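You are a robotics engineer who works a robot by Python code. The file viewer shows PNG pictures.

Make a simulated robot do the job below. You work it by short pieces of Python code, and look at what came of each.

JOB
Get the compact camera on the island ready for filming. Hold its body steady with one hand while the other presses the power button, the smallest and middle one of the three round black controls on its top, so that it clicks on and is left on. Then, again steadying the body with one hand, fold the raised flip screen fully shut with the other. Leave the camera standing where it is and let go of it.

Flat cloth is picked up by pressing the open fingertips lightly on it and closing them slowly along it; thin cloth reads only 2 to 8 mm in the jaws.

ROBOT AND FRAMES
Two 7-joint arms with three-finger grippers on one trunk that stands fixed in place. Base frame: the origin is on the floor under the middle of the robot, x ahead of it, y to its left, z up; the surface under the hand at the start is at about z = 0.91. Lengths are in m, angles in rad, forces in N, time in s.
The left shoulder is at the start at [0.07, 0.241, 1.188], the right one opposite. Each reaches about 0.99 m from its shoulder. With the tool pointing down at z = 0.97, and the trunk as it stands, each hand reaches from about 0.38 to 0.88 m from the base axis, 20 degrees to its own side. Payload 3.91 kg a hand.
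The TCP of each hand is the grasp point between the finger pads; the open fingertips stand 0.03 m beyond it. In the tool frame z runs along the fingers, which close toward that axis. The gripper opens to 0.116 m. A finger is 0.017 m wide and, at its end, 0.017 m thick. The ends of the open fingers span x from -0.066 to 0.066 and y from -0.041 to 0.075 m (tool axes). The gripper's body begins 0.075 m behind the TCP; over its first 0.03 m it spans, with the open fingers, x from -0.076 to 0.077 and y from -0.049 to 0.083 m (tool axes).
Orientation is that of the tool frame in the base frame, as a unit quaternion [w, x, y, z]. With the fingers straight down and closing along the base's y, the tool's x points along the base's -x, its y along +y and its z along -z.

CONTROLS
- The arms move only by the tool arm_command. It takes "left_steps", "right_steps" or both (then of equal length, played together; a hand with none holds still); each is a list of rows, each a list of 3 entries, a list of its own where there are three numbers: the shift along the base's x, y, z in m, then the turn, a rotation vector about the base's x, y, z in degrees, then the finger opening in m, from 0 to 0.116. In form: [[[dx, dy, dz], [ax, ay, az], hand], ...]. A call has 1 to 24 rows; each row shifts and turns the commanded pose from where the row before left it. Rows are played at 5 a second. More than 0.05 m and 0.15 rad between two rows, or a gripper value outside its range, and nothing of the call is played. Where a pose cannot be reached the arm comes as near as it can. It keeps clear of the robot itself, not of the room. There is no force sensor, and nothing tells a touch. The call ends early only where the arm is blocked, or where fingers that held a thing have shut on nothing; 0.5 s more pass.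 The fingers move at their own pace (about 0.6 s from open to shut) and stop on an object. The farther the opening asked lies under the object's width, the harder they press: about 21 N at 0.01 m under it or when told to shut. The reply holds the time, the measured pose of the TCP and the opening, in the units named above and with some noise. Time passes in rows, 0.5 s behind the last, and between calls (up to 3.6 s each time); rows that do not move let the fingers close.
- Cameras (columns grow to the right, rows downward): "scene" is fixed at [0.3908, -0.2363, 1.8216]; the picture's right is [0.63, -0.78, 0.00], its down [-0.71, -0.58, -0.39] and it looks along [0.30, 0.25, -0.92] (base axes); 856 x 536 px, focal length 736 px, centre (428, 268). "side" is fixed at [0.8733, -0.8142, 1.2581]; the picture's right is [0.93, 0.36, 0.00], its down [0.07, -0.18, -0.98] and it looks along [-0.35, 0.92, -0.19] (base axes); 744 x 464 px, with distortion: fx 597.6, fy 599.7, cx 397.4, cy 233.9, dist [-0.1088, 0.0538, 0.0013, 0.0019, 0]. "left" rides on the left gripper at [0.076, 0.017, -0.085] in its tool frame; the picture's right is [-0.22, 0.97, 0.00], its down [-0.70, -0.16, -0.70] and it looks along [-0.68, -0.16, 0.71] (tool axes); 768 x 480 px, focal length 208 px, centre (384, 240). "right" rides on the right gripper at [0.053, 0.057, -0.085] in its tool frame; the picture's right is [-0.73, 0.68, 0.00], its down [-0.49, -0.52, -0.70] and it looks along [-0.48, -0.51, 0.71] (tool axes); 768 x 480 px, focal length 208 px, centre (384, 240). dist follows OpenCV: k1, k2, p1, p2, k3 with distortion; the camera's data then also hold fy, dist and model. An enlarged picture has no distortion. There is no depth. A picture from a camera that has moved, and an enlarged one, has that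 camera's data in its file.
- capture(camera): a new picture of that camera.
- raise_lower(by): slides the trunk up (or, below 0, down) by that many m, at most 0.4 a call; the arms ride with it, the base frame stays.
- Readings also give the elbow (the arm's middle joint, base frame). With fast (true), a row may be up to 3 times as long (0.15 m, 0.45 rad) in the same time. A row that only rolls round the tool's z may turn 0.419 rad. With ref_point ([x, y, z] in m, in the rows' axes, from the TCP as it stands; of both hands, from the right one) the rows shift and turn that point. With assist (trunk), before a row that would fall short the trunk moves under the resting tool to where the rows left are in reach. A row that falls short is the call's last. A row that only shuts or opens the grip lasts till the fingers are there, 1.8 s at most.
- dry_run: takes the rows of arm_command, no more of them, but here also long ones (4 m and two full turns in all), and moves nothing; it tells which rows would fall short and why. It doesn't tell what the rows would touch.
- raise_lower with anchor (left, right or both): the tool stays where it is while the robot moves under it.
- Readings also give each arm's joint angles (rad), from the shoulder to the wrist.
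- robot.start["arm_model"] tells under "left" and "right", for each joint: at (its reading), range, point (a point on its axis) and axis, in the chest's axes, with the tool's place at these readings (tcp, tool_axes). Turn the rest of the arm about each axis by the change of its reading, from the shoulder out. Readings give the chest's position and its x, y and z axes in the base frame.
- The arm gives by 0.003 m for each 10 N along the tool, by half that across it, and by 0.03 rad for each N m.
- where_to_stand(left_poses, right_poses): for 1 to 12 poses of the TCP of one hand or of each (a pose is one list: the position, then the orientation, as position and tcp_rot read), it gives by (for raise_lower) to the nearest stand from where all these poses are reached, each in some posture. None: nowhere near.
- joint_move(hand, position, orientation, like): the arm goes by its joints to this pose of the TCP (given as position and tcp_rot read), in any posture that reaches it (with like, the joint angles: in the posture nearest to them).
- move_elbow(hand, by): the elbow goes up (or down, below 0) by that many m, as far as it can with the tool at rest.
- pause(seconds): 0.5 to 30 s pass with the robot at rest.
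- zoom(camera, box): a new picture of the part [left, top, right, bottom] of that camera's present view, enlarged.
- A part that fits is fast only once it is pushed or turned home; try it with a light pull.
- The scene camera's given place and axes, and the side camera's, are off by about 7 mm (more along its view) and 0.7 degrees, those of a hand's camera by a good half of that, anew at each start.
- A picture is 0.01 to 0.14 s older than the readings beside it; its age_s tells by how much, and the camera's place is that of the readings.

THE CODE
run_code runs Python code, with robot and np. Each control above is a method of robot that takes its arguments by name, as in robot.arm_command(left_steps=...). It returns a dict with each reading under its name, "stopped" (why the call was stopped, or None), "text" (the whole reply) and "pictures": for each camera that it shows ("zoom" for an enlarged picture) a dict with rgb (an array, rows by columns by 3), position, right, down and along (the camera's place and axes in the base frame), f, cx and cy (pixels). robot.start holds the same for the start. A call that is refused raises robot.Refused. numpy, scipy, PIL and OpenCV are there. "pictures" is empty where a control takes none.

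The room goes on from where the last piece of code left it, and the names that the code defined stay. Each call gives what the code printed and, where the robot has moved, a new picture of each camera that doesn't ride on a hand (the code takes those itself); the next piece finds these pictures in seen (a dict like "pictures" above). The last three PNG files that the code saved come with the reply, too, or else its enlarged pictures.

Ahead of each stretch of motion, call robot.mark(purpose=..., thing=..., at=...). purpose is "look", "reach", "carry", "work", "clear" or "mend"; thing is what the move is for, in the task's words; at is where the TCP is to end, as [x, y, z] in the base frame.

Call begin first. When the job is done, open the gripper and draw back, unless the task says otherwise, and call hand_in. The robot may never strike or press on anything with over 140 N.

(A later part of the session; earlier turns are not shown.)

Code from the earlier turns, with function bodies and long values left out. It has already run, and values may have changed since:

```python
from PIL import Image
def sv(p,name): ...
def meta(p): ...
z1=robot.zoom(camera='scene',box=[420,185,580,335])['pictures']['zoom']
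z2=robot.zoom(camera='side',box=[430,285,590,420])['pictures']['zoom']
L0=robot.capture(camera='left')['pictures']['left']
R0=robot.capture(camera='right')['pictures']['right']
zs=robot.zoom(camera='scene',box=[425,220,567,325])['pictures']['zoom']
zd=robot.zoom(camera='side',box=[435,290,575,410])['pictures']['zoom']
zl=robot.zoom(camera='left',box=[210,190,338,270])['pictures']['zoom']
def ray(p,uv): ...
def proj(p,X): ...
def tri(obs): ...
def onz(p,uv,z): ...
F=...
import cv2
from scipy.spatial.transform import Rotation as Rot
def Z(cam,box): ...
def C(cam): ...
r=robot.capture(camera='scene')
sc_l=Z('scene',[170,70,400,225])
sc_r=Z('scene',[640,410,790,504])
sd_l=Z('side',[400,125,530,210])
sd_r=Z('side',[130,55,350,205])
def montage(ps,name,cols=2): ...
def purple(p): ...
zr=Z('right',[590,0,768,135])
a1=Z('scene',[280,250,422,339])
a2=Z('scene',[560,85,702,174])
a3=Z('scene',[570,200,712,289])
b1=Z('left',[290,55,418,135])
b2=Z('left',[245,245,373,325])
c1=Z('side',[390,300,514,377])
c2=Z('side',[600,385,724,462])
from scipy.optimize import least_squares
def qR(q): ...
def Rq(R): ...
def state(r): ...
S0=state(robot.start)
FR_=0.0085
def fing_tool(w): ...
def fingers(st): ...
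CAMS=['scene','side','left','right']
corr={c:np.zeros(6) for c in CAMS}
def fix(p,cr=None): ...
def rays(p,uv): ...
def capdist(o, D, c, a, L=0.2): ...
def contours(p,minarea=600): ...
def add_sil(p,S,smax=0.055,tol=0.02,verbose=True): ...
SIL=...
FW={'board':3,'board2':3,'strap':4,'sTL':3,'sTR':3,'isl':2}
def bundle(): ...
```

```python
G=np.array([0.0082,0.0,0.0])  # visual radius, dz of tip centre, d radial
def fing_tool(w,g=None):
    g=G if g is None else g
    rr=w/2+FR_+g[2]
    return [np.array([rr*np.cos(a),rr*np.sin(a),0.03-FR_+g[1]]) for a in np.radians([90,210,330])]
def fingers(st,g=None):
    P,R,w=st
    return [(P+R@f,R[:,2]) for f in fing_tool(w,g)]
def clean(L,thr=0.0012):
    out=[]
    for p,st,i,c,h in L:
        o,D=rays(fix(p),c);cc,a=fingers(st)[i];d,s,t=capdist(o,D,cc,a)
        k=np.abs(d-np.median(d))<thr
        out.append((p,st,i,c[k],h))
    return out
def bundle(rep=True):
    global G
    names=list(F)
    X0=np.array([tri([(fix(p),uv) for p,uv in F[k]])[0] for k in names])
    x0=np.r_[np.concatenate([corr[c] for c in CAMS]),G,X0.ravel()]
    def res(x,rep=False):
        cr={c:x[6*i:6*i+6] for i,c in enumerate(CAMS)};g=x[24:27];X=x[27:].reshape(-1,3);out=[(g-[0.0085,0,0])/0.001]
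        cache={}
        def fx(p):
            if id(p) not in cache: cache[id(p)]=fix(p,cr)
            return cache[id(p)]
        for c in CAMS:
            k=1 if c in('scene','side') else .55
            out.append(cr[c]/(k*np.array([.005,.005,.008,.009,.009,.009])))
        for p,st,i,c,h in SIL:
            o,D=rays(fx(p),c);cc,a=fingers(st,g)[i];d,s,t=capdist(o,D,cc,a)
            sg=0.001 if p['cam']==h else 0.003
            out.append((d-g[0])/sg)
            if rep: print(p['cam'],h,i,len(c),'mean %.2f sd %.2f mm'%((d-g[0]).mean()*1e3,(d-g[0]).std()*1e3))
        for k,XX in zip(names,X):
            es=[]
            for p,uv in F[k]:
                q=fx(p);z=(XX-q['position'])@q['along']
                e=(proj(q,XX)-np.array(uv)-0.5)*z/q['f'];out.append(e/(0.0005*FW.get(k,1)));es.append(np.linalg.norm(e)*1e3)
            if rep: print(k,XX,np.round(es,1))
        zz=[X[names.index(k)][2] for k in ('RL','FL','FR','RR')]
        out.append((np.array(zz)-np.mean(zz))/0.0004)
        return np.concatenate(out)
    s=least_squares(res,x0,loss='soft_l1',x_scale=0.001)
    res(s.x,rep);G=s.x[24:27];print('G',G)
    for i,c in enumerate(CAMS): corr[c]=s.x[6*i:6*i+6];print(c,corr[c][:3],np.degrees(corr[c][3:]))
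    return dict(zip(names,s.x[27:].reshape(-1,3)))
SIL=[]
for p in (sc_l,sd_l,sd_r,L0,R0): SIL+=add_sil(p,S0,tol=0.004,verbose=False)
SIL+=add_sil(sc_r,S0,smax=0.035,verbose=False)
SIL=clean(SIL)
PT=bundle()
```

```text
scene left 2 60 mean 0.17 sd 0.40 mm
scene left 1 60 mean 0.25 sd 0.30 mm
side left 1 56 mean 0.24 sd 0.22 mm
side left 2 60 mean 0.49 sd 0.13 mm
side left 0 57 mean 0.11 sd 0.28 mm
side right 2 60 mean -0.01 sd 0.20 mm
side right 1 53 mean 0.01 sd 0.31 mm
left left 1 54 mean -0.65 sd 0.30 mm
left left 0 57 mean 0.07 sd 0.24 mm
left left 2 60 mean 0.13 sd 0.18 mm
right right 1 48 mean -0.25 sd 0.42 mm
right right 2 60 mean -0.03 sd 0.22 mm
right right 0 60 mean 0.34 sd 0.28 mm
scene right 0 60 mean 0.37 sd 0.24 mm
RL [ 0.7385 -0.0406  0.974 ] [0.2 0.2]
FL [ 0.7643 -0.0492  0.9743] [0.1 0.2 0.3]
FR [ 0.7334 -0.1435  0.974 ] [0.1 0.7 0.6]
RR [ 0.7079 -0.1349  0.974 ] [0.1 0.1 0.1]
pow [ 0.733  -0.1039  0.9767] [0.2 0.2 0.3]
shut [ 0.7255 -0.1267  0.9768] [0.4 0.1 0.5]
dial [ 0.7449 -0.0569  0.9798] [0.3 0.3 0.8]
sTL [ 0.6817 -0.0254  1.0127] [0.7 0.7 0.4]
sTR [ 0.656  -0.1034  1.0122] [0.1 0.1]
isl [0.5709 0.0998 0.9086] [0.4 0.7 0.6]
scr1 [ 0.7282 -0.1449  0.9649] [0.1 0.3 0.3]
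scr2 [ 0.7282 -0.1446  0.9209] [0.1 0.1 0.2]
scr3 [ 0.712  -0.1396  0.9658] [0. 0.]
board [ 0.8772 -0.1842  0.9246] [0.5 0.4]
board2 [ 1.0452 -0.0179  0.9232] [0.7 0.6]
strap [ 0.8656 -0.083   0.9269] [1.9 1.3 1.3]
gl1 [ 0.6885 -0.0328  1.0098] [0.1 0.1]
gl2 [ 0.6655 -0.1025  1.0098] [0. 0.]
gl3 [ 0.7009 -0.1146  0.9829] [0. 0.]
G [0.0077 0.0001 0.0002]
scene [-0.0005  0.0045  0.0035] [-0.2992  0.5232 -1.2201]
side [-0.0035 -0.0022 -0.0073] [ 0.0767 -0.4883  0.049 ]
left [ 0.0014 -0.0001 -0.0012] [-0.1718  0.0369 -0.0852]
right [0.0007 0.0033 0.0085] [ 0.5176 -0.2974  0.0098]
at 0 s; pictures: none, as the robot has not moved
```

```python
Oc=np.mean([PT[k] for k in('RL','FL','FR','RR')],0);Oc[2]=0
vv=PT['RL']+PT['FL']-PT['FR']-PT['RR'];yaw=np.arctan2(-vv[0],vv[1]);print(Oc,np.degrees(yaw))
Rc=Rot.from_euler('z',yaw).as_matrix()
def toC(X): return (np.asarray(X)-Oc)@Rc
def toW(x): return np.asarray(x)@Rc.T+Oc
for k in PT: print(k,toC(PT[k]))
def T(*obs):
    X,e=tri([(fix(p),np.array(uv)+.5) for p,uv in obs]);return X,np.round(np.array(e)*1e3,1)
def onplane(p,uv,ax,val):
    o,d=ray(fix(p),np.array(uv)+.5);o=toC(o);d=d@Rc
    return o+d*(val-o[ax])/d[ax]
print('hinge R end',toC(T((c1,(560,269)),(zs,(458,335)))[0]))
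for nm,uv in (('scr bottom R',(511,276)),('scr top R',(337,76)),('a',(331,82)),('b',(346,99)),('c',(343,68))):
    print(nm,onplane(c1,uv,1,-0.036))
d1=Z('side',[455,330,579,407]); sv(d1,'d1.png')
d2=Z('side',[500,280,744,464]); sv(d2,'d2.png')
```

```text
[ 0.736 -0.092  0.   ] -18.06815534945432
RL [-0.0136  0.0497  0.974 ]
FL [0.0136 0.0495 0.9743]
FR [ 0.0134 -0.0497  0.974 ]
RR [-0.0134 -0.0495  0.974 ]
pow [ 0.0008 -0.0122  0.9767]
shut [ 0.0008 -0.0362  0.9768]
dial [-0.0024  0.0361  0.9798]
sTL [-0.0723  0.0465  1.0127]
sTR [-0.0725 -0.0357  1.0122]
isl [-0.2165  0.1311  0.9086]
scr1 [ 0.0089 -0.0527  0.9649]
scr2 [ 0.0089 -0.0524  0.9209]
scr3 [-0.0081 -0.0526  0.9658]
board [ 0.1628 -0.0439  0.9246]
board2 [0.271  0.1664 0.9232]
strap [0.1204 0.0488 0.9269]
gl1 [-0.0635  0.0416  1.0098]
gl2 [-0.0638 -0.0318  1.0098]
gl3 [-0.0264 -0.0324  0.9829]
hinge R end [-0.0222 -0.0213  0.9765]
scr bottom R [-0.026  -0.036   0.9783]
scr top R [-0.0719 -0.036   1.0133]
a [-0.0734 -0.036   1.0116]
b [-0.0694 -0.036   1.0086]
c [-0.0703 -0.036   1.0155]
at 0 s; pictures: d1.png, d2.png
```

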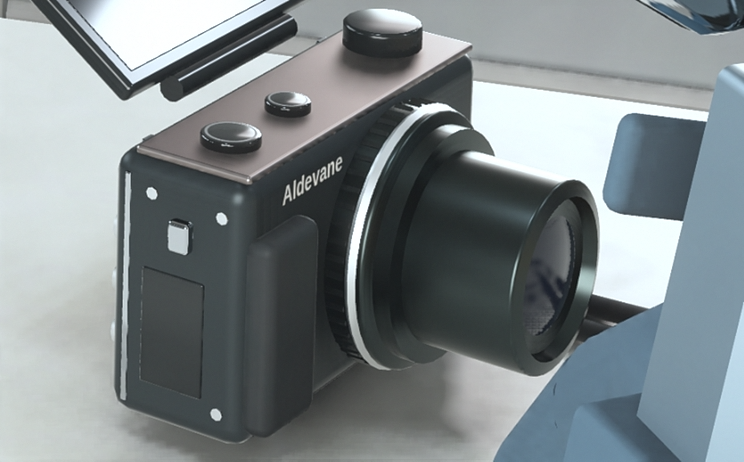

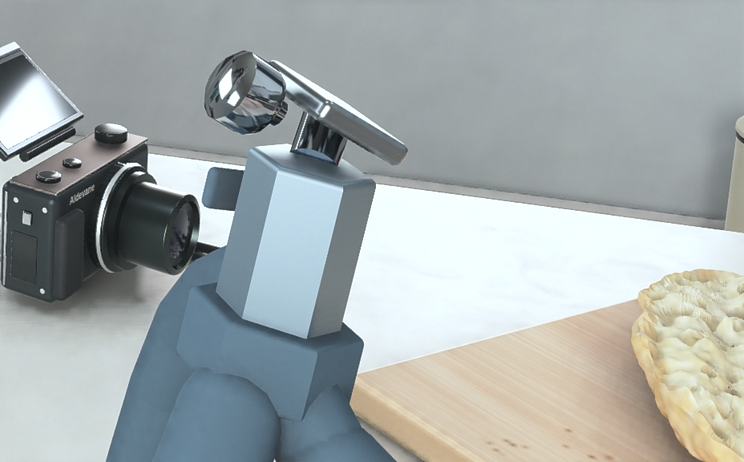

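```python
e1=Z('right',[380,140,560,330]); sv(e1,'e1.png')
for nm,uv in (('end rear top',(120,158)),('end rear bot',(114,398)),('end front bot',(245,441)),('end front top',(248,190))):
    print(nm,onplane(d1,uv,1,-0.0515))
print('grip', onplane(d1,(275,255),1,-0.048), onplane(d1,(275,430),1,-0.048), onplane(zs,(657,374),2,0.953),onplane(zs,(614,313),2,0.953))
for nm,uv in (('lens L',(597,69)),('lens R',(672,208)),('ring L',(480,100)),('ring R',(590,280)),('barrel L',(519,108)),('barrel R',(602,250))):
    print(nm,onplane(zs,uv,2,0.942))
print('strap lug',toC(T((zs,(316,96)),(zl,(602,210)))[0]), onplane(zl,(578,211),2,0.927))
for uv in ((593,225),(587,400),(620,215),(630,400)): print('strap',onplane(zl,uv,2,0.925),onplane(zl,uv,2,0.914))
for uv in ((415,166),(500,128),(440,190),(540,147)): print('strap s',onplane(z1,uv,2,0.925),onplane(z1,uv,2,0.914))
print('back buttons',[toC(T((zs,a),(zl,b))[0]) for a,b in (((493,476),(235,139)),((498,459),(217,162)))])
print('rail', onplane(zl,(518,155),0,-0.018), onplane(zl,(480,238),0,-0.018),onplane(zl,(272,136),0,-0.018))
print('bottom', onplane(zl,(240,120),0,-0.016), onplane(zl,(555,143),0,-0.016))
S=robot.start['pictures']['scene'];S['cam']='scene'
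print('tripod foot',onz(fix(S),(676,355),0.92), 'edge',onz(fix(S),(606,535),0.91),onz(fix(S),(588,0),0.91))
```

```text
end rear top [-0.0169 -0.0515  0.9713]
end rear bot [-0.017  -0.0515  0.9163]
end front bot [ 0.0154 -0.0515  0.9168]
end front top [ 0.0142 -0.0515  0.9724]
grip [ 0.0191 -0.048   0.9582] [ 0.0204 -0.048   0.9195] [ 0.0217 -0.0488  0.953 ] [ 0.0219 -0.03    0.953 ]
lens L [0.0611 0.0307 0.942 ]
lens R [ 0.055  -0.0113  0.942 ]
ring L [0.0303 0.0392 0.942 ]
ring R [ 0.0258 -0.0167  0.942 ]
barrel L [0.0376 0.0321 0.942 ]
barrel R [ 0.0331 -0.0115  0.942 ]
strap lug [-0.0012  0.0665  0.9295] [0.0021 0.0575 0.927 ]
strap [0.0098 0.0607 0.925 ] [0.0198 0.0564 0.914 ]
strap [0.1022 0.0439 0.925 ] [0.1155 0.039  0.914 ]
strap [0.0044 0.0705 0.925 ] [0.0143 0.0665 0.914 ]
strap [0.1007 0.0606 0.925 ] [0.1139 0.0562 0.914 ]
strap s [0.032  0.0616 0.925 ] [0.0359 0.0654 0.914 ]
strap s [0.0684 0.058  0.925 ] [0.0728 0.0618 0.914 ]
strap s [0.0344 0.0484 0.925 ] [0.0383 0.052  0.914 ]
strap s [0.0768 0.0435 0.925 ] [0.0812 0.0471 0.914 ]
back buttons [array([-0.0205, -0.044 ,  0.929 ]), array([-0.0207, -0.0438,  0.9411])]
rail [-0.018   0.0412  0.9244] [-0.018   0.0417  0.9644] [-0.018  -0.0358  0.9236]
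bottom [-0.016  -0.0504  0.9142] [-0.016   0.0498  0.9144]
tripod foot [ 0.7991 -0.3221  0.92  ] edge [ 0.5666 -0.3782  0.91  ] [1.2074 0.1001 0.91  ]
at 0 s; pictures: e1.png
```

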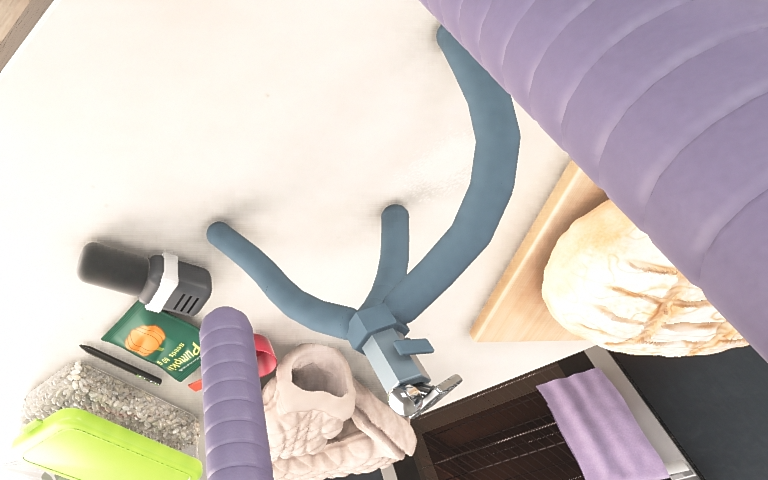

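```python
print('tripod knob',T((e1,(405,400)),(d2,(245,92))))
def box_edges(lo,hi):
    import itertools
    P=[np.array(p) for p in itertools.product(*zip(lo,hi))]
    return [(P[i],P[j]) for i in range(8) for j in range(i+1,8) if bin(i^j).count('1')==1]
def circ(c,r,ax,n=20):
    a,b=[np.eye(3)[i] for i in range(3) if i!=ax]
    P=[np.array(c)+r*(np.cos(t)*a+np.sin(t)*b) for t in np.linspace(0,2*np.pi,n+1)]
    return list(zip(P[:-1],P[1:]))
def overlay(p,segsets,crop=None,k=2,world=False):
    im=np.asarray(p['rgb']).astype(np.uint8)
    im=(255*(im/255.)**0.7).astype(np.uint8)
    x0,y0,x1,y1=crop or (0,0,im.shape[1],im.shape[0])
    im=cv2.resize(im[y0:y1,x0:x1],None,fx=k,fy=k,interpolation=cv2.INTER_CUBIC);q=fix(p)
    for segs,col in segsets:
        for a,b in segs:
            A=(proj(q,a if world else toW(a))-[x0,y0])*k-.5;B=(proj(q,b if world else toW(b))-[x0,y0])*k-.5
            cv2.line(im,tuple(int(t) for t in A*16),tuple(int(t) for t in B*16),col,1,cv2.LINE_AA,4)
    return im
model=[(box_edges((-.0175,-.0525,.912),(.0165,.0525,.973)),(255,0,0)),(box_edges((.0165,-.049,.917),(.022,-.030,.961)),(0,255,0)),
(sum([circ((-.020,-.044,z),.003,0) for z in(.929,.941,.953)],[])+circ((.0008,-.0122,.9767),.0047,2)+circ((.0008,-.0362,.9768),.0065,2),(0,128,255))]
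montage([overlay(zs,model,(420,230,690,520),3),overlay(d1,model,(80,70,360,460),2.3),overlay(zl,model,(120,100,340,330),3.5)],'m1.png',3)
montage([overlay(zs,[],(420,230,690,520),3),overlay(d1,[],(80,70,360,460),2.3),overlay(zl,[],(120,100,340,330),3.5)],'m2.png',3)
```

```text
tripod knob (array([ 0.8459, -0.4696,  1.1454]), array([0.5, 0.5]))
at 0 s; pictures: none, as the robot has not moved
```

View /workdir/runs/start0/m1.png

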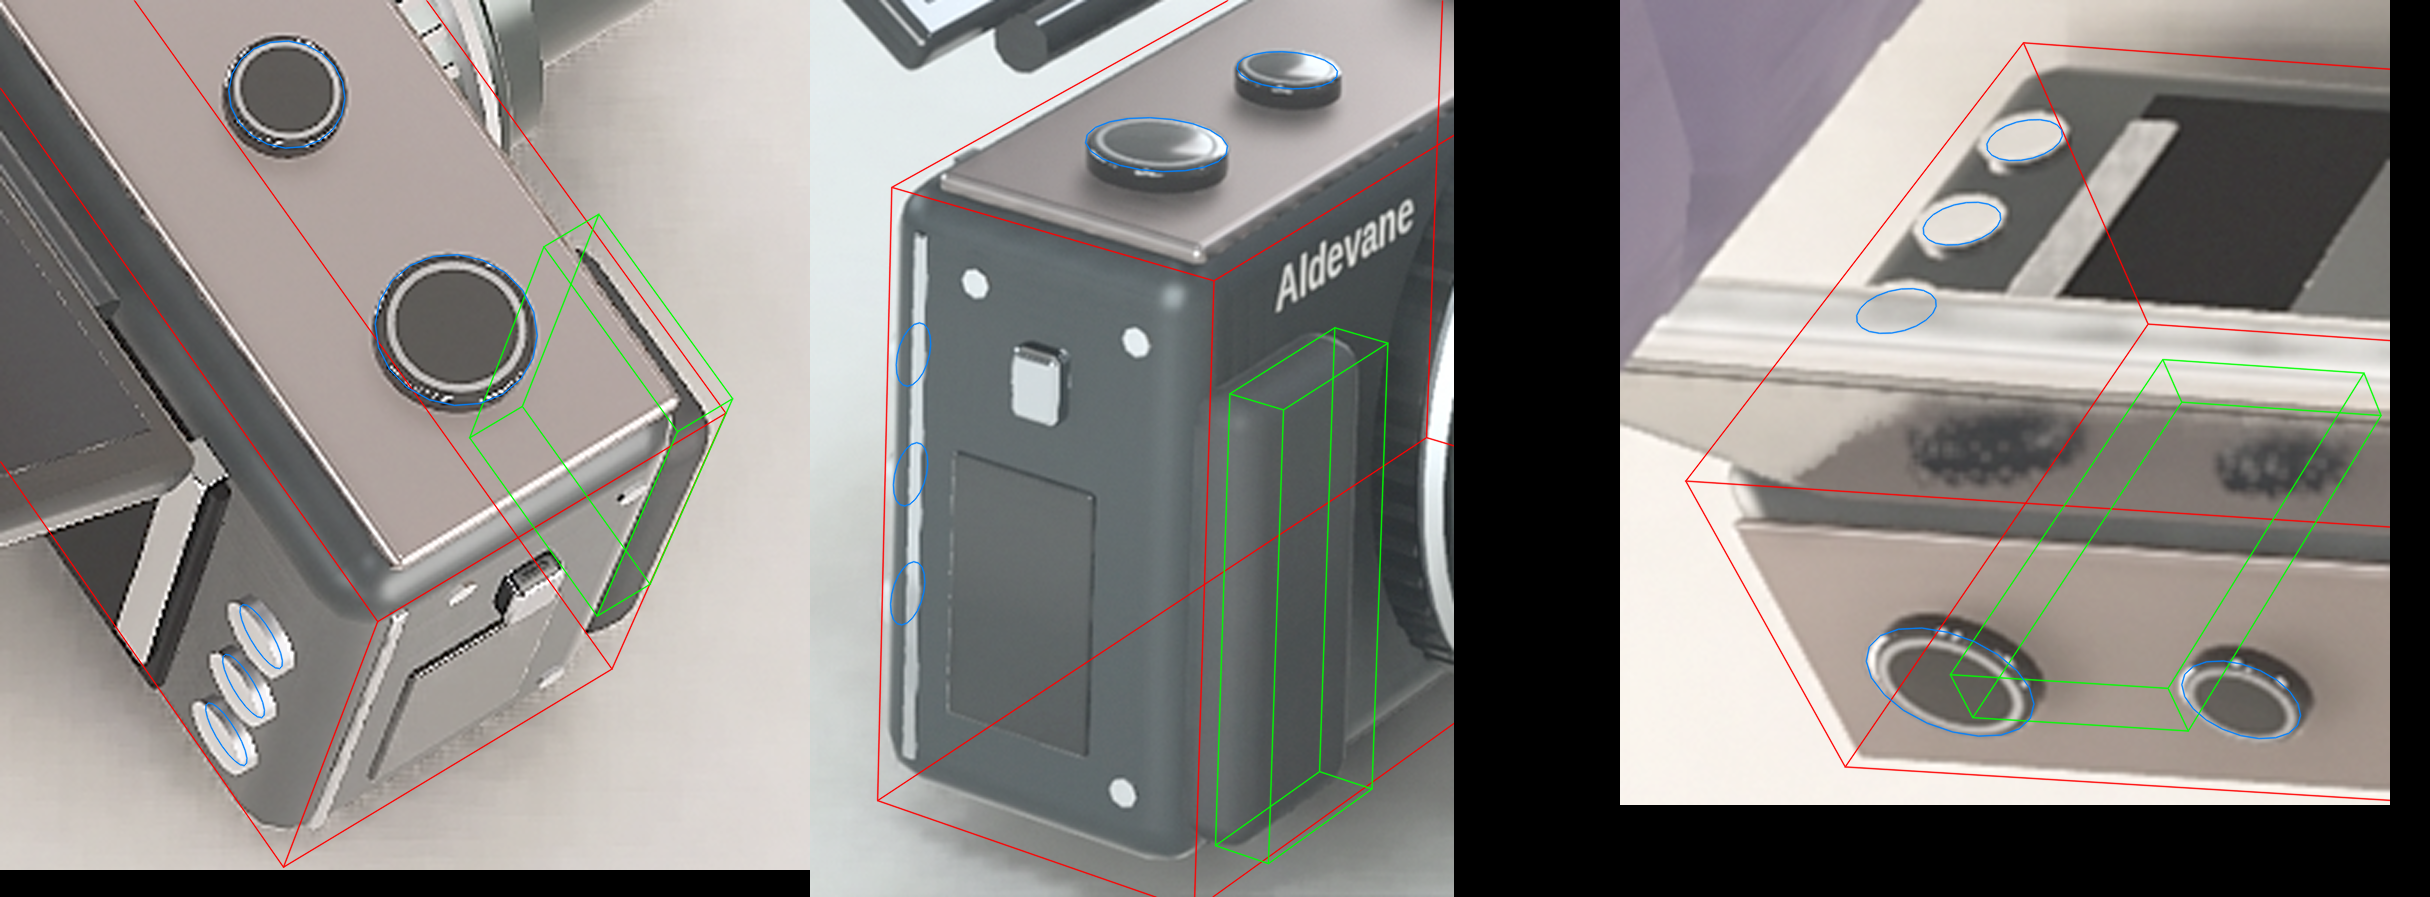

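View /workdir/runs/start0/m2.png

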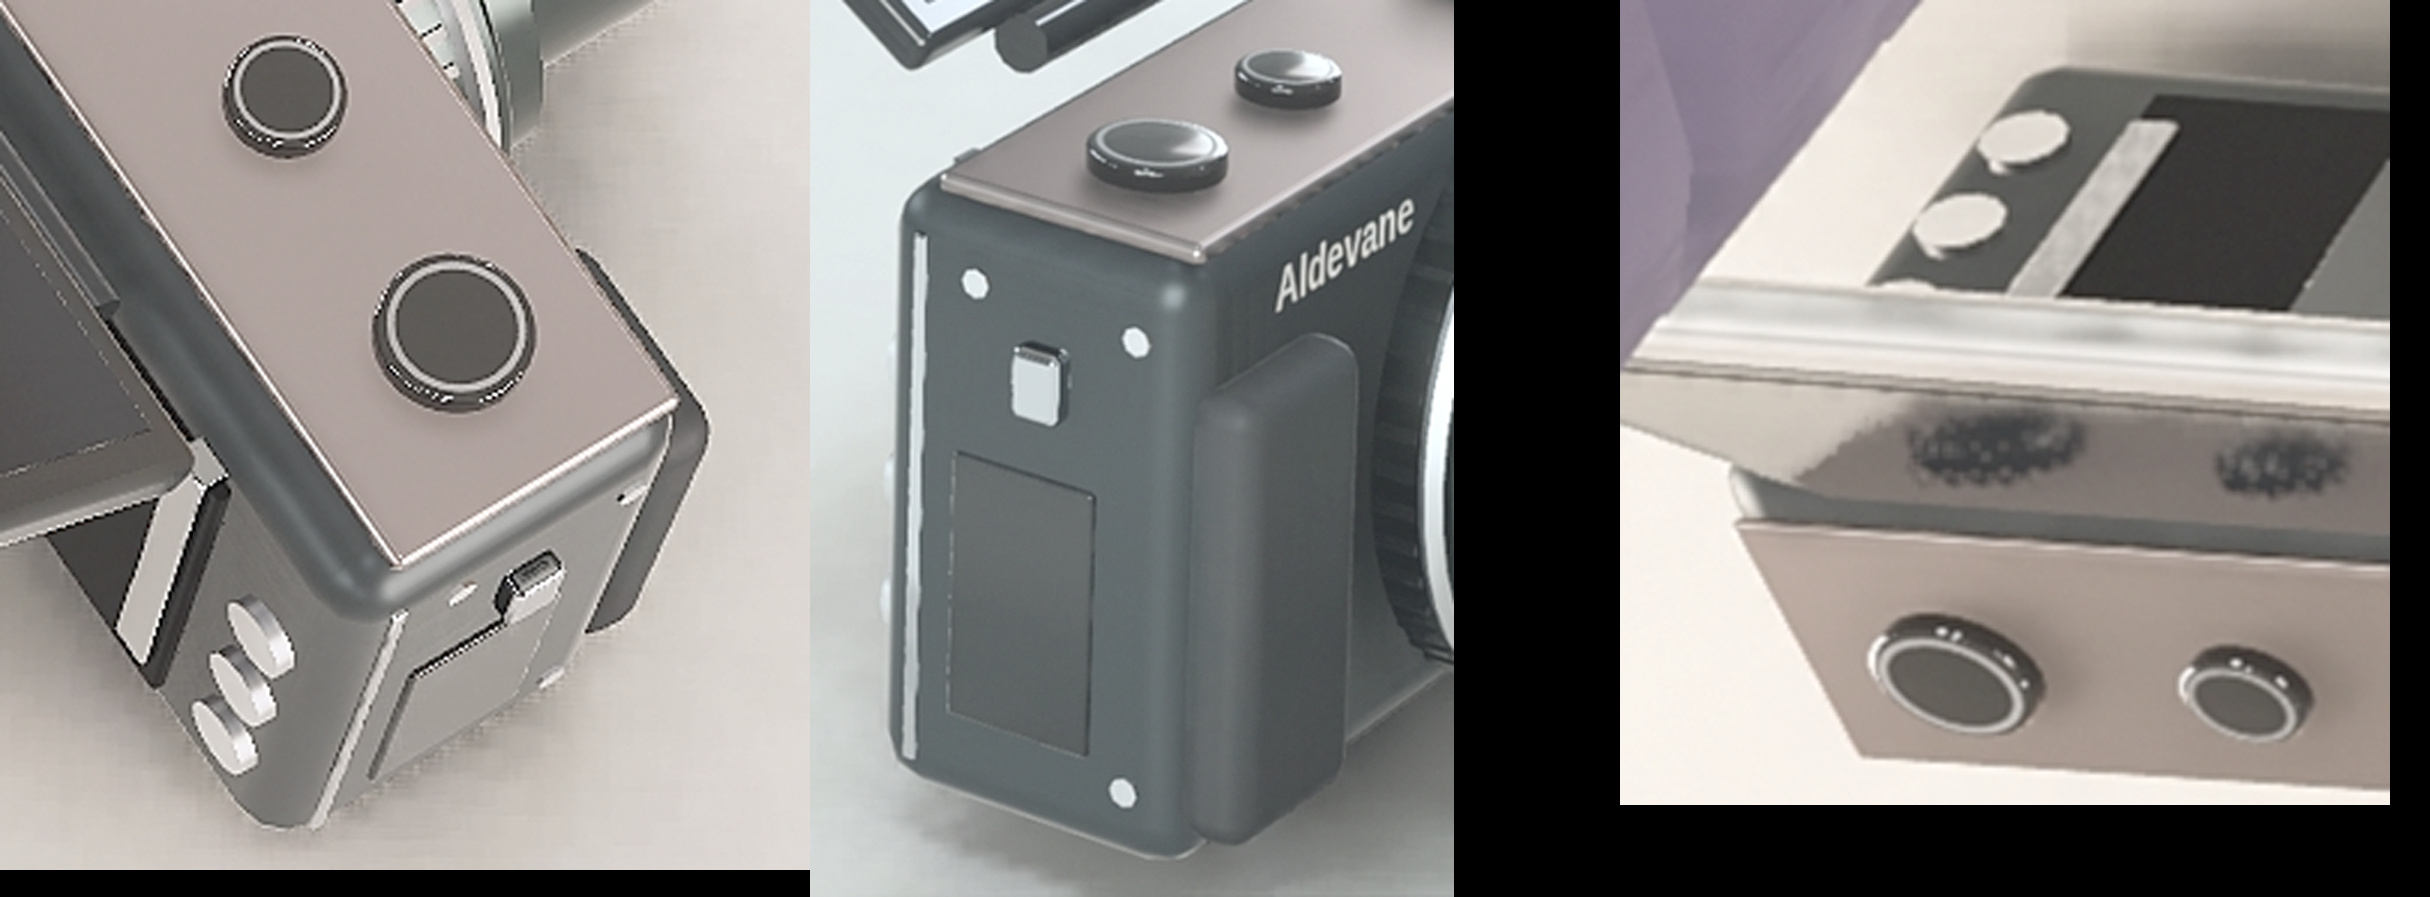

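```python
def unit(v): v=np.asarray(v,float);return v/np.linalg.norm(v)
# right pinch (object frame): finger0 rear, finger1 front, finger2 free
fa=np.array([-0.027,-0.047,0.964]); fb=np.array([0.030,-0.046,0.9598])
ex=unit(fb-fa); t=np.radians(30)
zt=np.array([0,np.sin(t),-np.cos(t)]); zt=unit(zt-ex*(zt@ex))
out=np.cross(zt,ex); out*=-np.sign(out[1])
s=np.linalg.norm(fb-fa); rc=s/np.sqrt(3); cen=(fa+fb)/2+out*rc/2
yt=unit(fa-cen); xt=np.cross(yt,zt)
RR_=Rc@np.array([xt,yt,zt]).T; PR_=toW(cen-zt*0.0215); wR=2*(rc-FR_)
print(PR_,wR,[toC(c) for c,a in fingers((PR_,RR_,wR))])
# left
Rdown=np.diag([-1.,1,-1])
RL_=Rot.from_rotvec(np.radians([-30,0,0])).as_matrix()@Rdown
print('left z in obj',RL_[:,2]@Rc)
btn=toW([0.0008,-0.0122,0.9767])
f0=np.array([0,0.0098,0.0215])
PLpress=btn+[0,0,FR_]-RL_@f0
print(PLpress,[toC(c) for c,a in fingers((PLpress,RL_,0.0026))])
CMD={h:[S0[h][0].copy(),S0[h][1].copy(),0.116] for h in S0}
def ease(n): 
    x=np.arange(1,n+1)/n; return x*x*(3-2*x)
def path(a,b,n,ctrl=None,wspan=(0,1),e=True):
    P0,R0_,w0=a;P1,R1,w1=b;rv=Rot.from_matrix(R1@R0_.T).as_rotvec();out=[]
    for s in (ease(n) if e else np.arange(1,n+1)/n):
        P=P0+(P1-P0)*s if ctrl is None else (1-s)**2*P0+2*s*(1-s)*np.asarray(ctrl)+s*s*P1
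        k=np.clip((s-wspan[0])/(wspan[1]-wspan[0]),0,1)
        out.append([P,Rot.from_rotvec(rv*s).as_matrix()@R0_,w0+(w1-w0)*k])
    return out
def rows(start,poses):
    out=[];P,R,_=start
    for P1,R1,w in poses:
        out.append([[float(x) for x in P1-P],[float(x) for x in np.degrees(Rot.from_matrix(R1@R.T).as_rotvec())],float(np.clip(w,0,0.116))]);P,R=P1,R1
    return out
def go(left=None,right=None,dry=False):
    global ST
    kw={}
    if left: kw['left_steps']=rows(CMD['left'],left)
    if right: kw['right_steps']=rows(CMD['right'],right)
    if dry:
        r=robot.dry_run(**kw);print(r['text']);return r
    r=robot.arm_command(**kw)
    if left: CMD['left']=list(left[-1])
    if right: CMD['right']=list(right[-1])
    print(r['text']);ST=state(r)
    for h in ST: print(h,'err mm',(ST[h][0]-CMD[h][0])*1e3,'deg',np.degrees(Rot.from_matrix(ST[h][1]@CMD[h][1].T).as_rotvec()))
    return r
Rpre=[PR_-RR_[:,2]*0.04,RR_,0.072]; Lpre=[PLpress+[0,0.012,0.06],RL_,0.0]
pl=path(CMD['left'],Lpre,14,ctrl=Lpre[0]+[-0.01,0.05,0.08],wspan=(0.1,0.8)); pr=path(CMD['right'],Rpre,14,ctrl=Rpre[0]-RR_[:,2]*0.10,wspan=(0.1,0.8))
go(pl+[Lpre,[PLpress,RL_,0]],pr+[[PR_,RR_,wR]]*2,dry=True)
print(robot.where_to_stand(left_poses=[list(PLpress)+Rq(RL_)],right_poses=[list(PR_)+Rq(RR_)])['text'])
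```

```text
[ 0.7164 -0.1609  0.9722] 0.04900646432989221 [array([-0.0272, -0.0469,  0.964 ]), array([ 0.0301, -0.0459,  0.9598]), array([ 0.0004, -0.0895,  0.937 ])]
left z in obj [ 0.1551 -0.4753 -0.866 ]
[ 0.733  -0.1016  1.0087] [array([ 0.0008, -0.0121,  0.985 ]), array([ 0.013 , -0.0217,  0.9925]), array([-0.0034, -0.0271,  0.9925])]
every row is in reach
by: 0.0
at 0 s; pictures: scene, side
```

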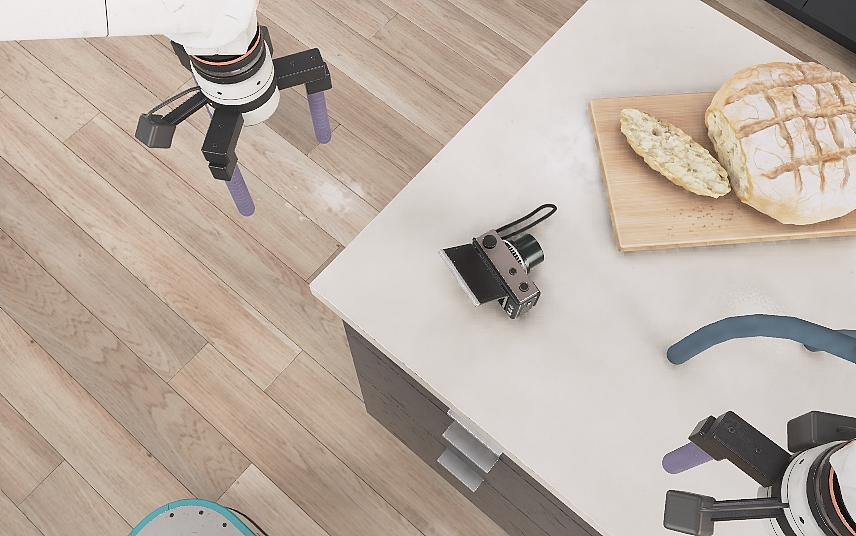

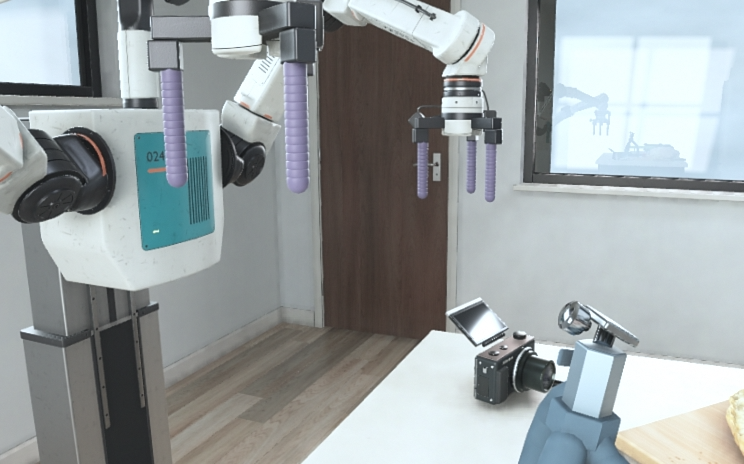

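```python
from scipy.spatial import cKDTree
def gbox(lo,hi,d=0.005):
    g=np.meshgrid(*[np.linspace(a,b,max(2,int((b-a)/d)+1)) for a,b in zip(lo,hi)]);return np.stack([x.ravel() for x in g],1)
CAMT={'left':np.array([.076,.017,-.085]),'right':np.array([.053,.057,-.085])}
def cloud(h,st):
    P,R,w=st;parts={'fing':[], 'body':[]}
    for a in np.radians([90,210,330]):
        Rz=Rot.from_euler('z',a).as_matrix();r=max(w,0.0026)/2+FR_
        parts['fing'].append(np.array([[r,0,z] for z in np.linspace(-.06,.0215,40)])@Rz.T)
        parts['body'].append(gbox((r-.01,-.013,-.085),(r+.018,.013,-.058))@Rz.T)
        parts['body'].append(gbox((0,-.015,-.106),(.084,.015,-.083))@Rz.T)
    parts['body'].append(np.array([[.04*np.cos(a),.04*np.sin(a),z] for a in np.linspace(0,6.28,30) for z in np.linspace(-.26,-.075,30)]))
    c=CAMT[h];Rz=Rot.from_euler('z',np.arctan2(c[1],c[0])).as_matrix()
    parts['body'].append(gbox((.06,-.018,-.12),(.108,.018,-.072))@Rz.T)
    return {k:np.concatenate(v)@R.T+P for k,v in parts.items()}
def sdbox(X,lo,hi):
    q=np.maximum(np.array(lo)-X,X-np.array(hi));return np.linalg.norm(np.maximum(q,0),axis=1)+np.minimum(q.max(1),0)
HG=np.array([-0.0222,0,0.9765])
def sframe(deg):
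    a=np.radians(deg);return np.array([-np.sin(a),0,-np.cos(a)]),np.array([-np.cos(a),0,np.sin(a)])
def sdscreen(X,deg):
    e,n=sframe(deg);Y=X-HG;Y=np.stack([Y@e,Y[:,1],Y@n],1)
    return sdbox(Y,(0,-.0365,-.003),(.0635,.047,.003))
def clear(h,st,deg=125.7):
    cl=cloud(h,st);o={}
    for k,r in(('fing',FR_),('body',0)):
        X=toC(cl[k])
        o[k]=np.round(1e3*np.array([sdbox(X,(-.0185,-.0525,.912),(.0155,.0525,.974)).min()-r,sdscreen(X,deg).min()-r,X[:,2].min()-r-.912,sdbox(X,(-.006,.05,.92),(.125,.072,.934)).min()-r]),1)
    return o
def hands(a,b):
    A=cloud('left',a);B=cloud('right',b)
    return round(1e3*min(cKDTree(A[i]).query(B[j])[0].min()-FR_*((i=='fing')+(j=='fing')) for i in A for j in B),1)
RG=[PR_,RR_,wR]
print('right open',clear('right',[PR_,RR_,0.072]),'shut',clear('right',RG,0))
print('left press',clear('left',[PLpress,RL_,0]),hands([PLpress,RL_,0],RG),hands(Lpre,Rpre))
print(min(hands(a,b) for a,b in zip(pl,pr)))
def foldpose(deg,gap=0.0,rad=0.047,v=0.004,R=None,w=0.0026):
    R=RL_ if R is None else R
    e,n=sframe(deg);offs=np.array([R@np.array([(w/2+FR_)*np.cos(a),(w/2+FR_)*np.sin(a),0]) for a in np.radians([90,210,330])])@Rc
    c=HG+[0,v,0]+e*rad+n*(0.0028+FR_+gap-(offs@n).min())
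    return [toW(c)-R[:,2]*0.0215,R,0.0]
for d in (125.7,110,90,70,50,30,15,0):
    fp=foldpose(d);e,n=sframe(d)
    print(d,fp[0],clear('left',fp,d),hands(fp,RG),[np.round(1e3*np.array([(toC(c)-HG)@e,(toC(c)-HG)@n]),0) for c,a in fingers((fp[0],fp[1],.0026))])
fl=[foldpose(d) for d in (125.7,110,90,70,50,30,15,0)]
go([Lpre,[PLpress,RL_,0],Lpre]+fl,[Rpre]+[RG]*10,dry=True);
```

```text
right open {'fing': array([ 9.2,  3.3, 10.9, 86.5]), 'body': array([ 66.6,  51.9,  78.1, 154.9])} shut {'fing': array([-0.8,  2.2, 16.7, 90.9]), 'body': array([ 65.1,  73.5,  83.8, 157.2])}
left press {'fing': array([ 2.7, 13.4, 64.7, 72.1]), 'body': array([ 71. ,  39.4, 126.6, 110.2])} 21.9 53.4
53.4
125.7 [ 0.6892 -0.0618  1.0362] {'fing': array([42.8, -0.2, 92.2, 90.8]), 'body': array([107.4,  58.8, 154.1, 148. ])} 55.8 [array([46., 11.]), array([41., 24.]), array([54., 15.])]
110 [ 0.6796 -0.0587  1.027 ] {'fing': array([40.8, -0.2, 83. , 89.2]), 'body': array([103.4,  64.5, 144.9, 143.4])} 54.0 [array([48., 11.]), array([39., 22.]), array([54., 17.])]
90 [ 0.6715 -0.056   1.0113] {'fing': array([37.9, -0.2, 67.3, 84.6]), 'body': array([ 94.9,  70.4, 129.2, 133.8])} 50.1 [array([50., 11.]), array([37., 19.]), array([54., 19.])]
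70 [ 0.6693 -0.0553  0.9931] {'fing': array([35.2, -0.2, 49.1, 76.6]), 'body': array([ 79.1,  69.7, 111. , 120.1])} 45.1 [array([51., 11.]), array([37., 14.]), array([53., 20.])]
50 [ 0.6725 -0.0563  0.9767] {'fing': array([31.8, -0.2, 32.7, 67.2]), 'body': array([ 63.1,  56.2,  94.6, 104.4])} 42.0 [array([52., 13.]), array([38., 11.]), array([51., 22.])]
30 [ 0.6788 -0.0584  0.9635] {'fing': array([25.1, -0.2, 19.5, 58.8]), 'body': array([48.3, 41.8, 81.4, 89.5])} 41.0 [array([53., 18.]), array([40., 11.]), array([48., 25.])]
15 [ 0.6865 -0.0609  0.9548] {'fing': array([17. , -0.2, 10.8, 51.1]), 'body': array([36.8, 31.1, 72.7, 78.3])} 41.2 [array([53., 21.]), array([42., 11.]), array([46., 27.])]
0 [ 0.6965 -0.0642  0.9481] {'fing': array([ 6.5, -0.2,  4.1, 42.6]), 'body': array([26.6, 22.7, 66. , 67.2])} 42.1 [array([52., 23.]), array([45., 11.]), array([45., 28.])]
every row is in reach
at 0 s; pictures: scene, side
```

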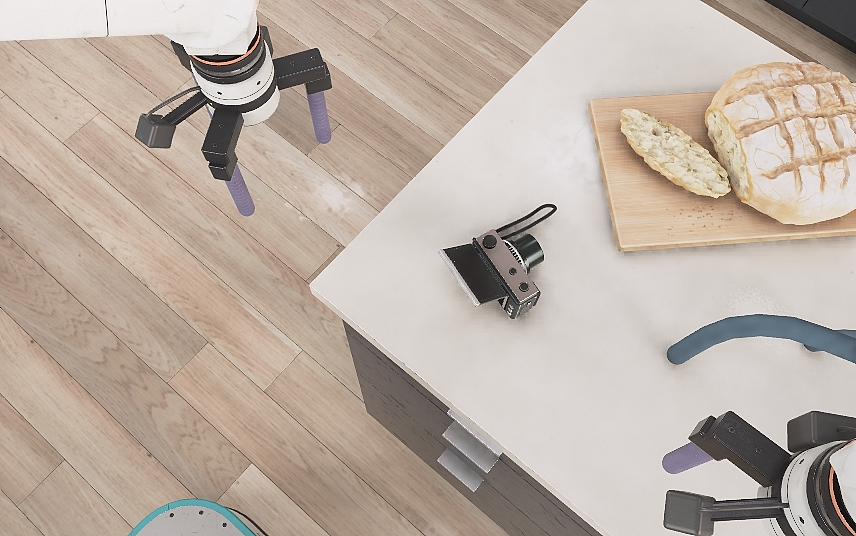

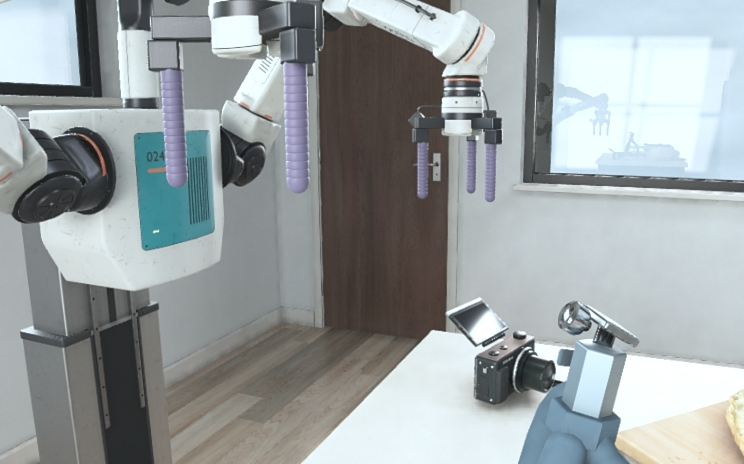

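```python
Rpre=[PR_-RR_[:,2]*0.032,RR_,0.070]; Lpre=[PLpress+[0,0,0.04],RL_,0.0]
pl=path(CMD['left'],Lpre,15,ctrl=Lpre[0]+[-0.015,0.04,0.075],wspan=(0.05,0.7)); pr=path(CMD['right'],Rpre,15,ctrl=Rpre[0]-RR_[:,2]*0.12,wspan=(0.1,0.7))
print(min(hands(a,b) for a,b in zip(pl,pr)),np.min([np.minimum(*clear('left',a).values()) for a in pl],0),np.min([np.minimum(*clear('right',a).values()) for a in pr],0))
robot.mark(purpose='reach',thing='camera body',at=[float(x) for x in PR_])
r=go(pl,pr)
S1=ST
L1=C('left');R1=C('right');montage([L1,R1],'h1.png')
s1=Z('scene',[425,205,595,311]);t1=Z('side',[435,290,575,410]);montage([s1,t1],'f1.png')
```

```text
37.6 [ 42.7  41.5 104.7 101.9] [ 18.   14.2  39.  112.2]
clock: 4.3
left_position: [0.7322, -0.0993, 1.0499]
left_tcp_rot: [0.001, -0.001, 0.965, -0.261]
left_width: 0.0093
left_joint angles: [2.084, -0.016, 0.675, 1.012, 0.23, -1.157, 0.684]
left_elbow: [0.4054, 0.2145, 1.3491]
right_position: [0.712, -0.1767, 1.0017]
right_tcp_rot: [0.132, -0.345, 0.901, 0.227]
right_width: 0.07
right_joint angles: [1.621, 0.805, 1.524, 1.421, 1.593, 1.419, 2.541]
right_elbow: [0.3476, -0.4847, 1.2004]
left joints allow a turn about the tool's z of: [4.189, -2.618]
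right joints allow a turn about the tool's z of: [0.349, -5.411]
trunk travel left (down, up): [-0.725, 0.115]
chest position: [0.0062, -0.0024, 1.1884]
chest axes: [[1.0, 0.0, -0.0049], [0.0, 1.0, 0.0012], [0.0049, -0.0012, 1.0]]
left err mm [-0.8011  2.3161  1.1805] deg [-0.2689 -0.0811  0.1404]
right err mm [-1.6409  0.1108  1.8799] deg [0.1439 0.2366 0.1701]
at 5 s; pictures: scene, side, h1.png, f1.png
```

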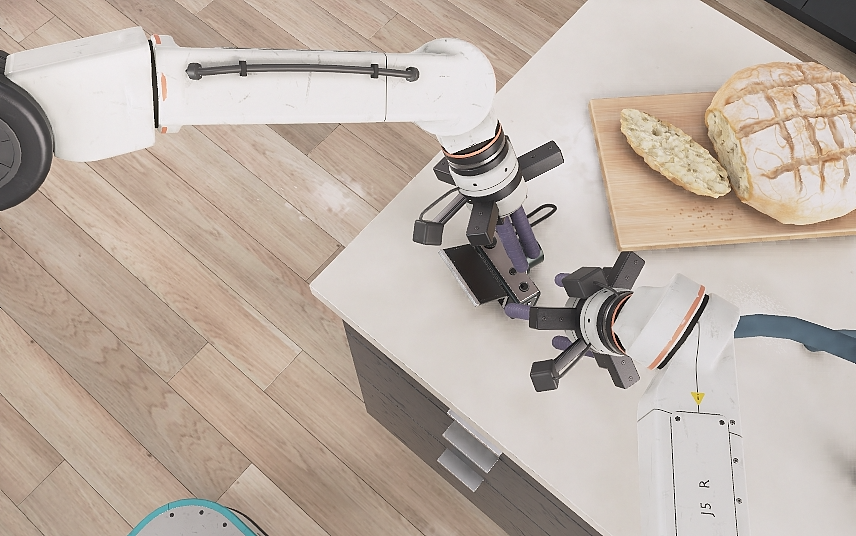

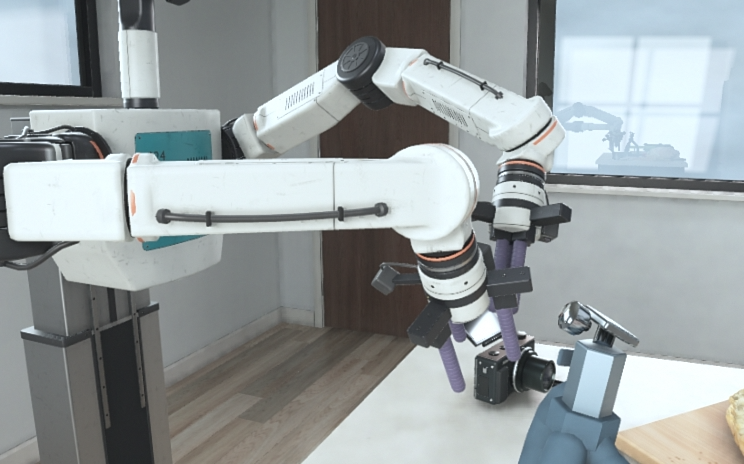

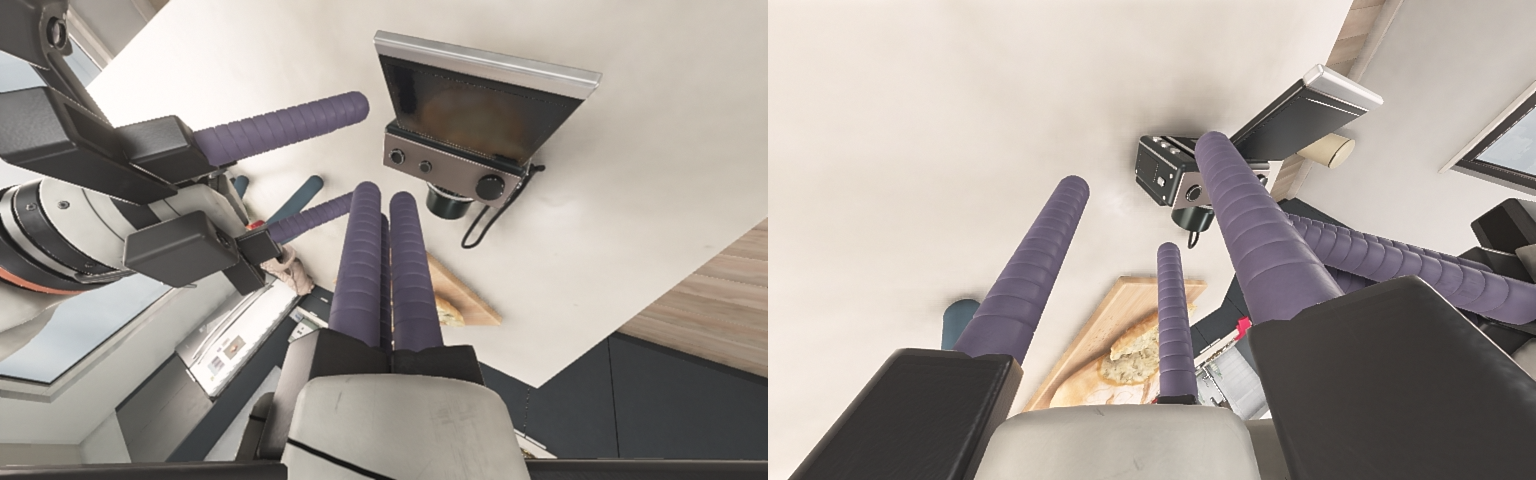

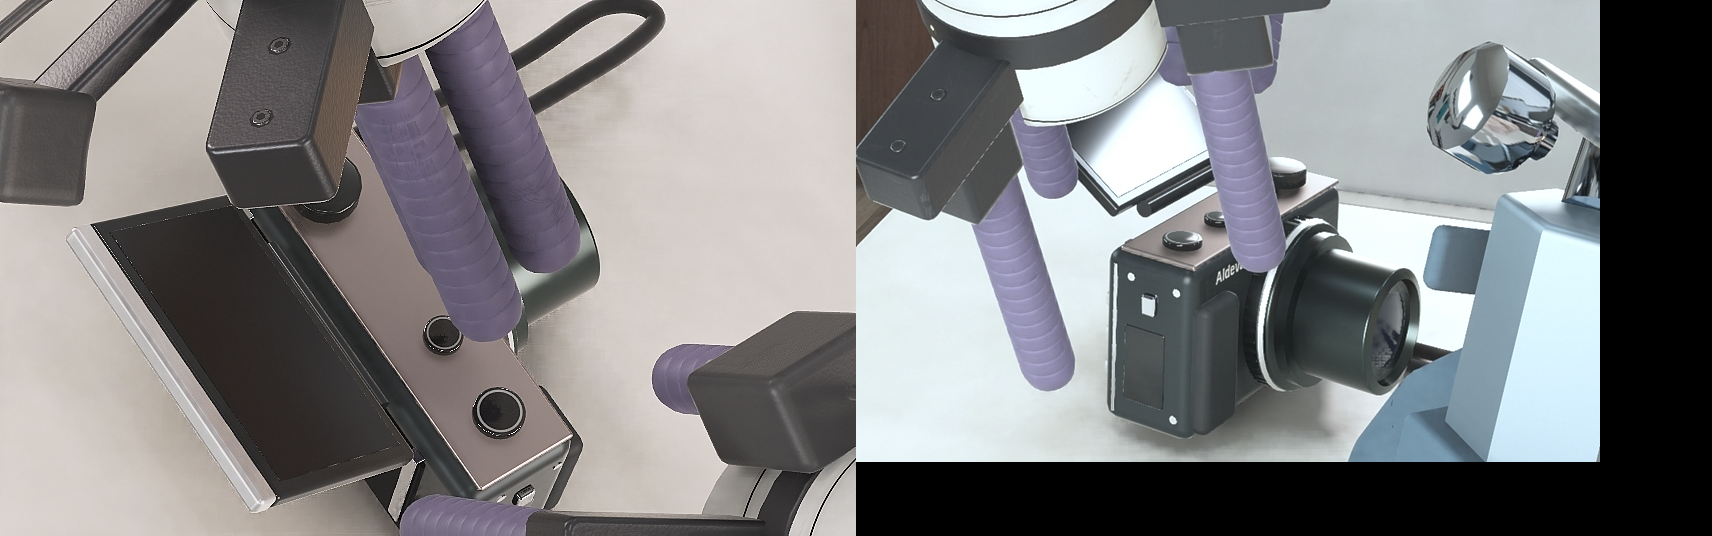

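```python
def camM(p):
    M=np.array([p['right'],p['down'],p['along']],float).T;U,_,Vt=np.linalg.svd(M);return U@Vt
TC={}
for h in('left','right'):
    p=robot.start['pictures'][h];P,R,_=S0[h];TC[h]=(R.T@(p['position']-P),R.T@camM(p));print(TC[h][0],TC[h][1].T)
def now(h,w):
    p=C(h);R=camM(p)@TC[h][1].T;return (p['position']-R@TC[h][0],R,w)
for h in('left','right'):
    for i in range(2):
        s=now(h,0);print(h,s[0],(s[0]-CMD[h][0])*1e3,np.degrees(Rot.from_matrix(s[1]@CMD[h][1].T).as_rotvec()))
S1={h:now(h,ST[h][2]) for h in ST}
def fsegs(p,S):
    q=fix(p);out=[]
    for h in S:
        for c,a in fingers(S[h]):
            d=unit(c-q['position']);e1=unit(np.cross(d,a));e2=np.cross(d,e1)
            if (c-q['position'])@q['along']<0.02: continue
            P=[c+.0082*(np.cos(t)*e1+np.sin(t)*e2) for t in np.linspace(0,2*np.pi,25)]
            out+=[(toC(x),toC(y)) for x,y in zip(P[:-1],P[1:])]
            for sg in(1,-1): out.append((toC(c+sg*.0082*e1),toC(c+sg*.0082*e1-a*.02)))
    return [(out,(255,255,0))]
plate=[(box_edges((-.0135,-.0496,.974),(.0135,.0496,.974)),(255,0,0)),model[2]]
l1=Z('left',[320,70,560,220]);r1=Z('right',[280,110,520,260])
montage([overlay(p,fsegs(p,S1)+plate,k=1.3) for p in(s1,t1,l1,r1)],'o1.png')
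```

```text
[ 0.0755  0.0167 -0.084 ] [[-0.2228  0.9749  0.0009]
 [-0.6967 -0.1586 -0.6996]
 [-0.6819 -0.1565  0.7145]]
[ 0.0532  0.0582 -0.0838] [[-0.7304  0.683   0.0017]
 [-0.4889 -0.5211 -0.6997]
 [-0.477  -0.5119  0.7145]]
left [ 0.7314 -0.0995  1.0482] [-1.5714  2.1524 -0.5033] [-0.1669  0.0918 -0.1004]
left [ 0.7314 -0.0995  1.0482] [-1.5714  2.1524 -0.5033] [-0.1669  0.0918 -0.1004]
right [ 0.7142 -0.1776  1.0025] [ 0.5673 -0.7482  2.7238] [0.117  0.1785 0.0208]
right [ 0.7142 -0.1776  1.0025] [ 0.5673 -0.7482  2.7238] [0.117  0.1785 0.0208]
at 7 s; pictures: none, as the robot has not moved
```

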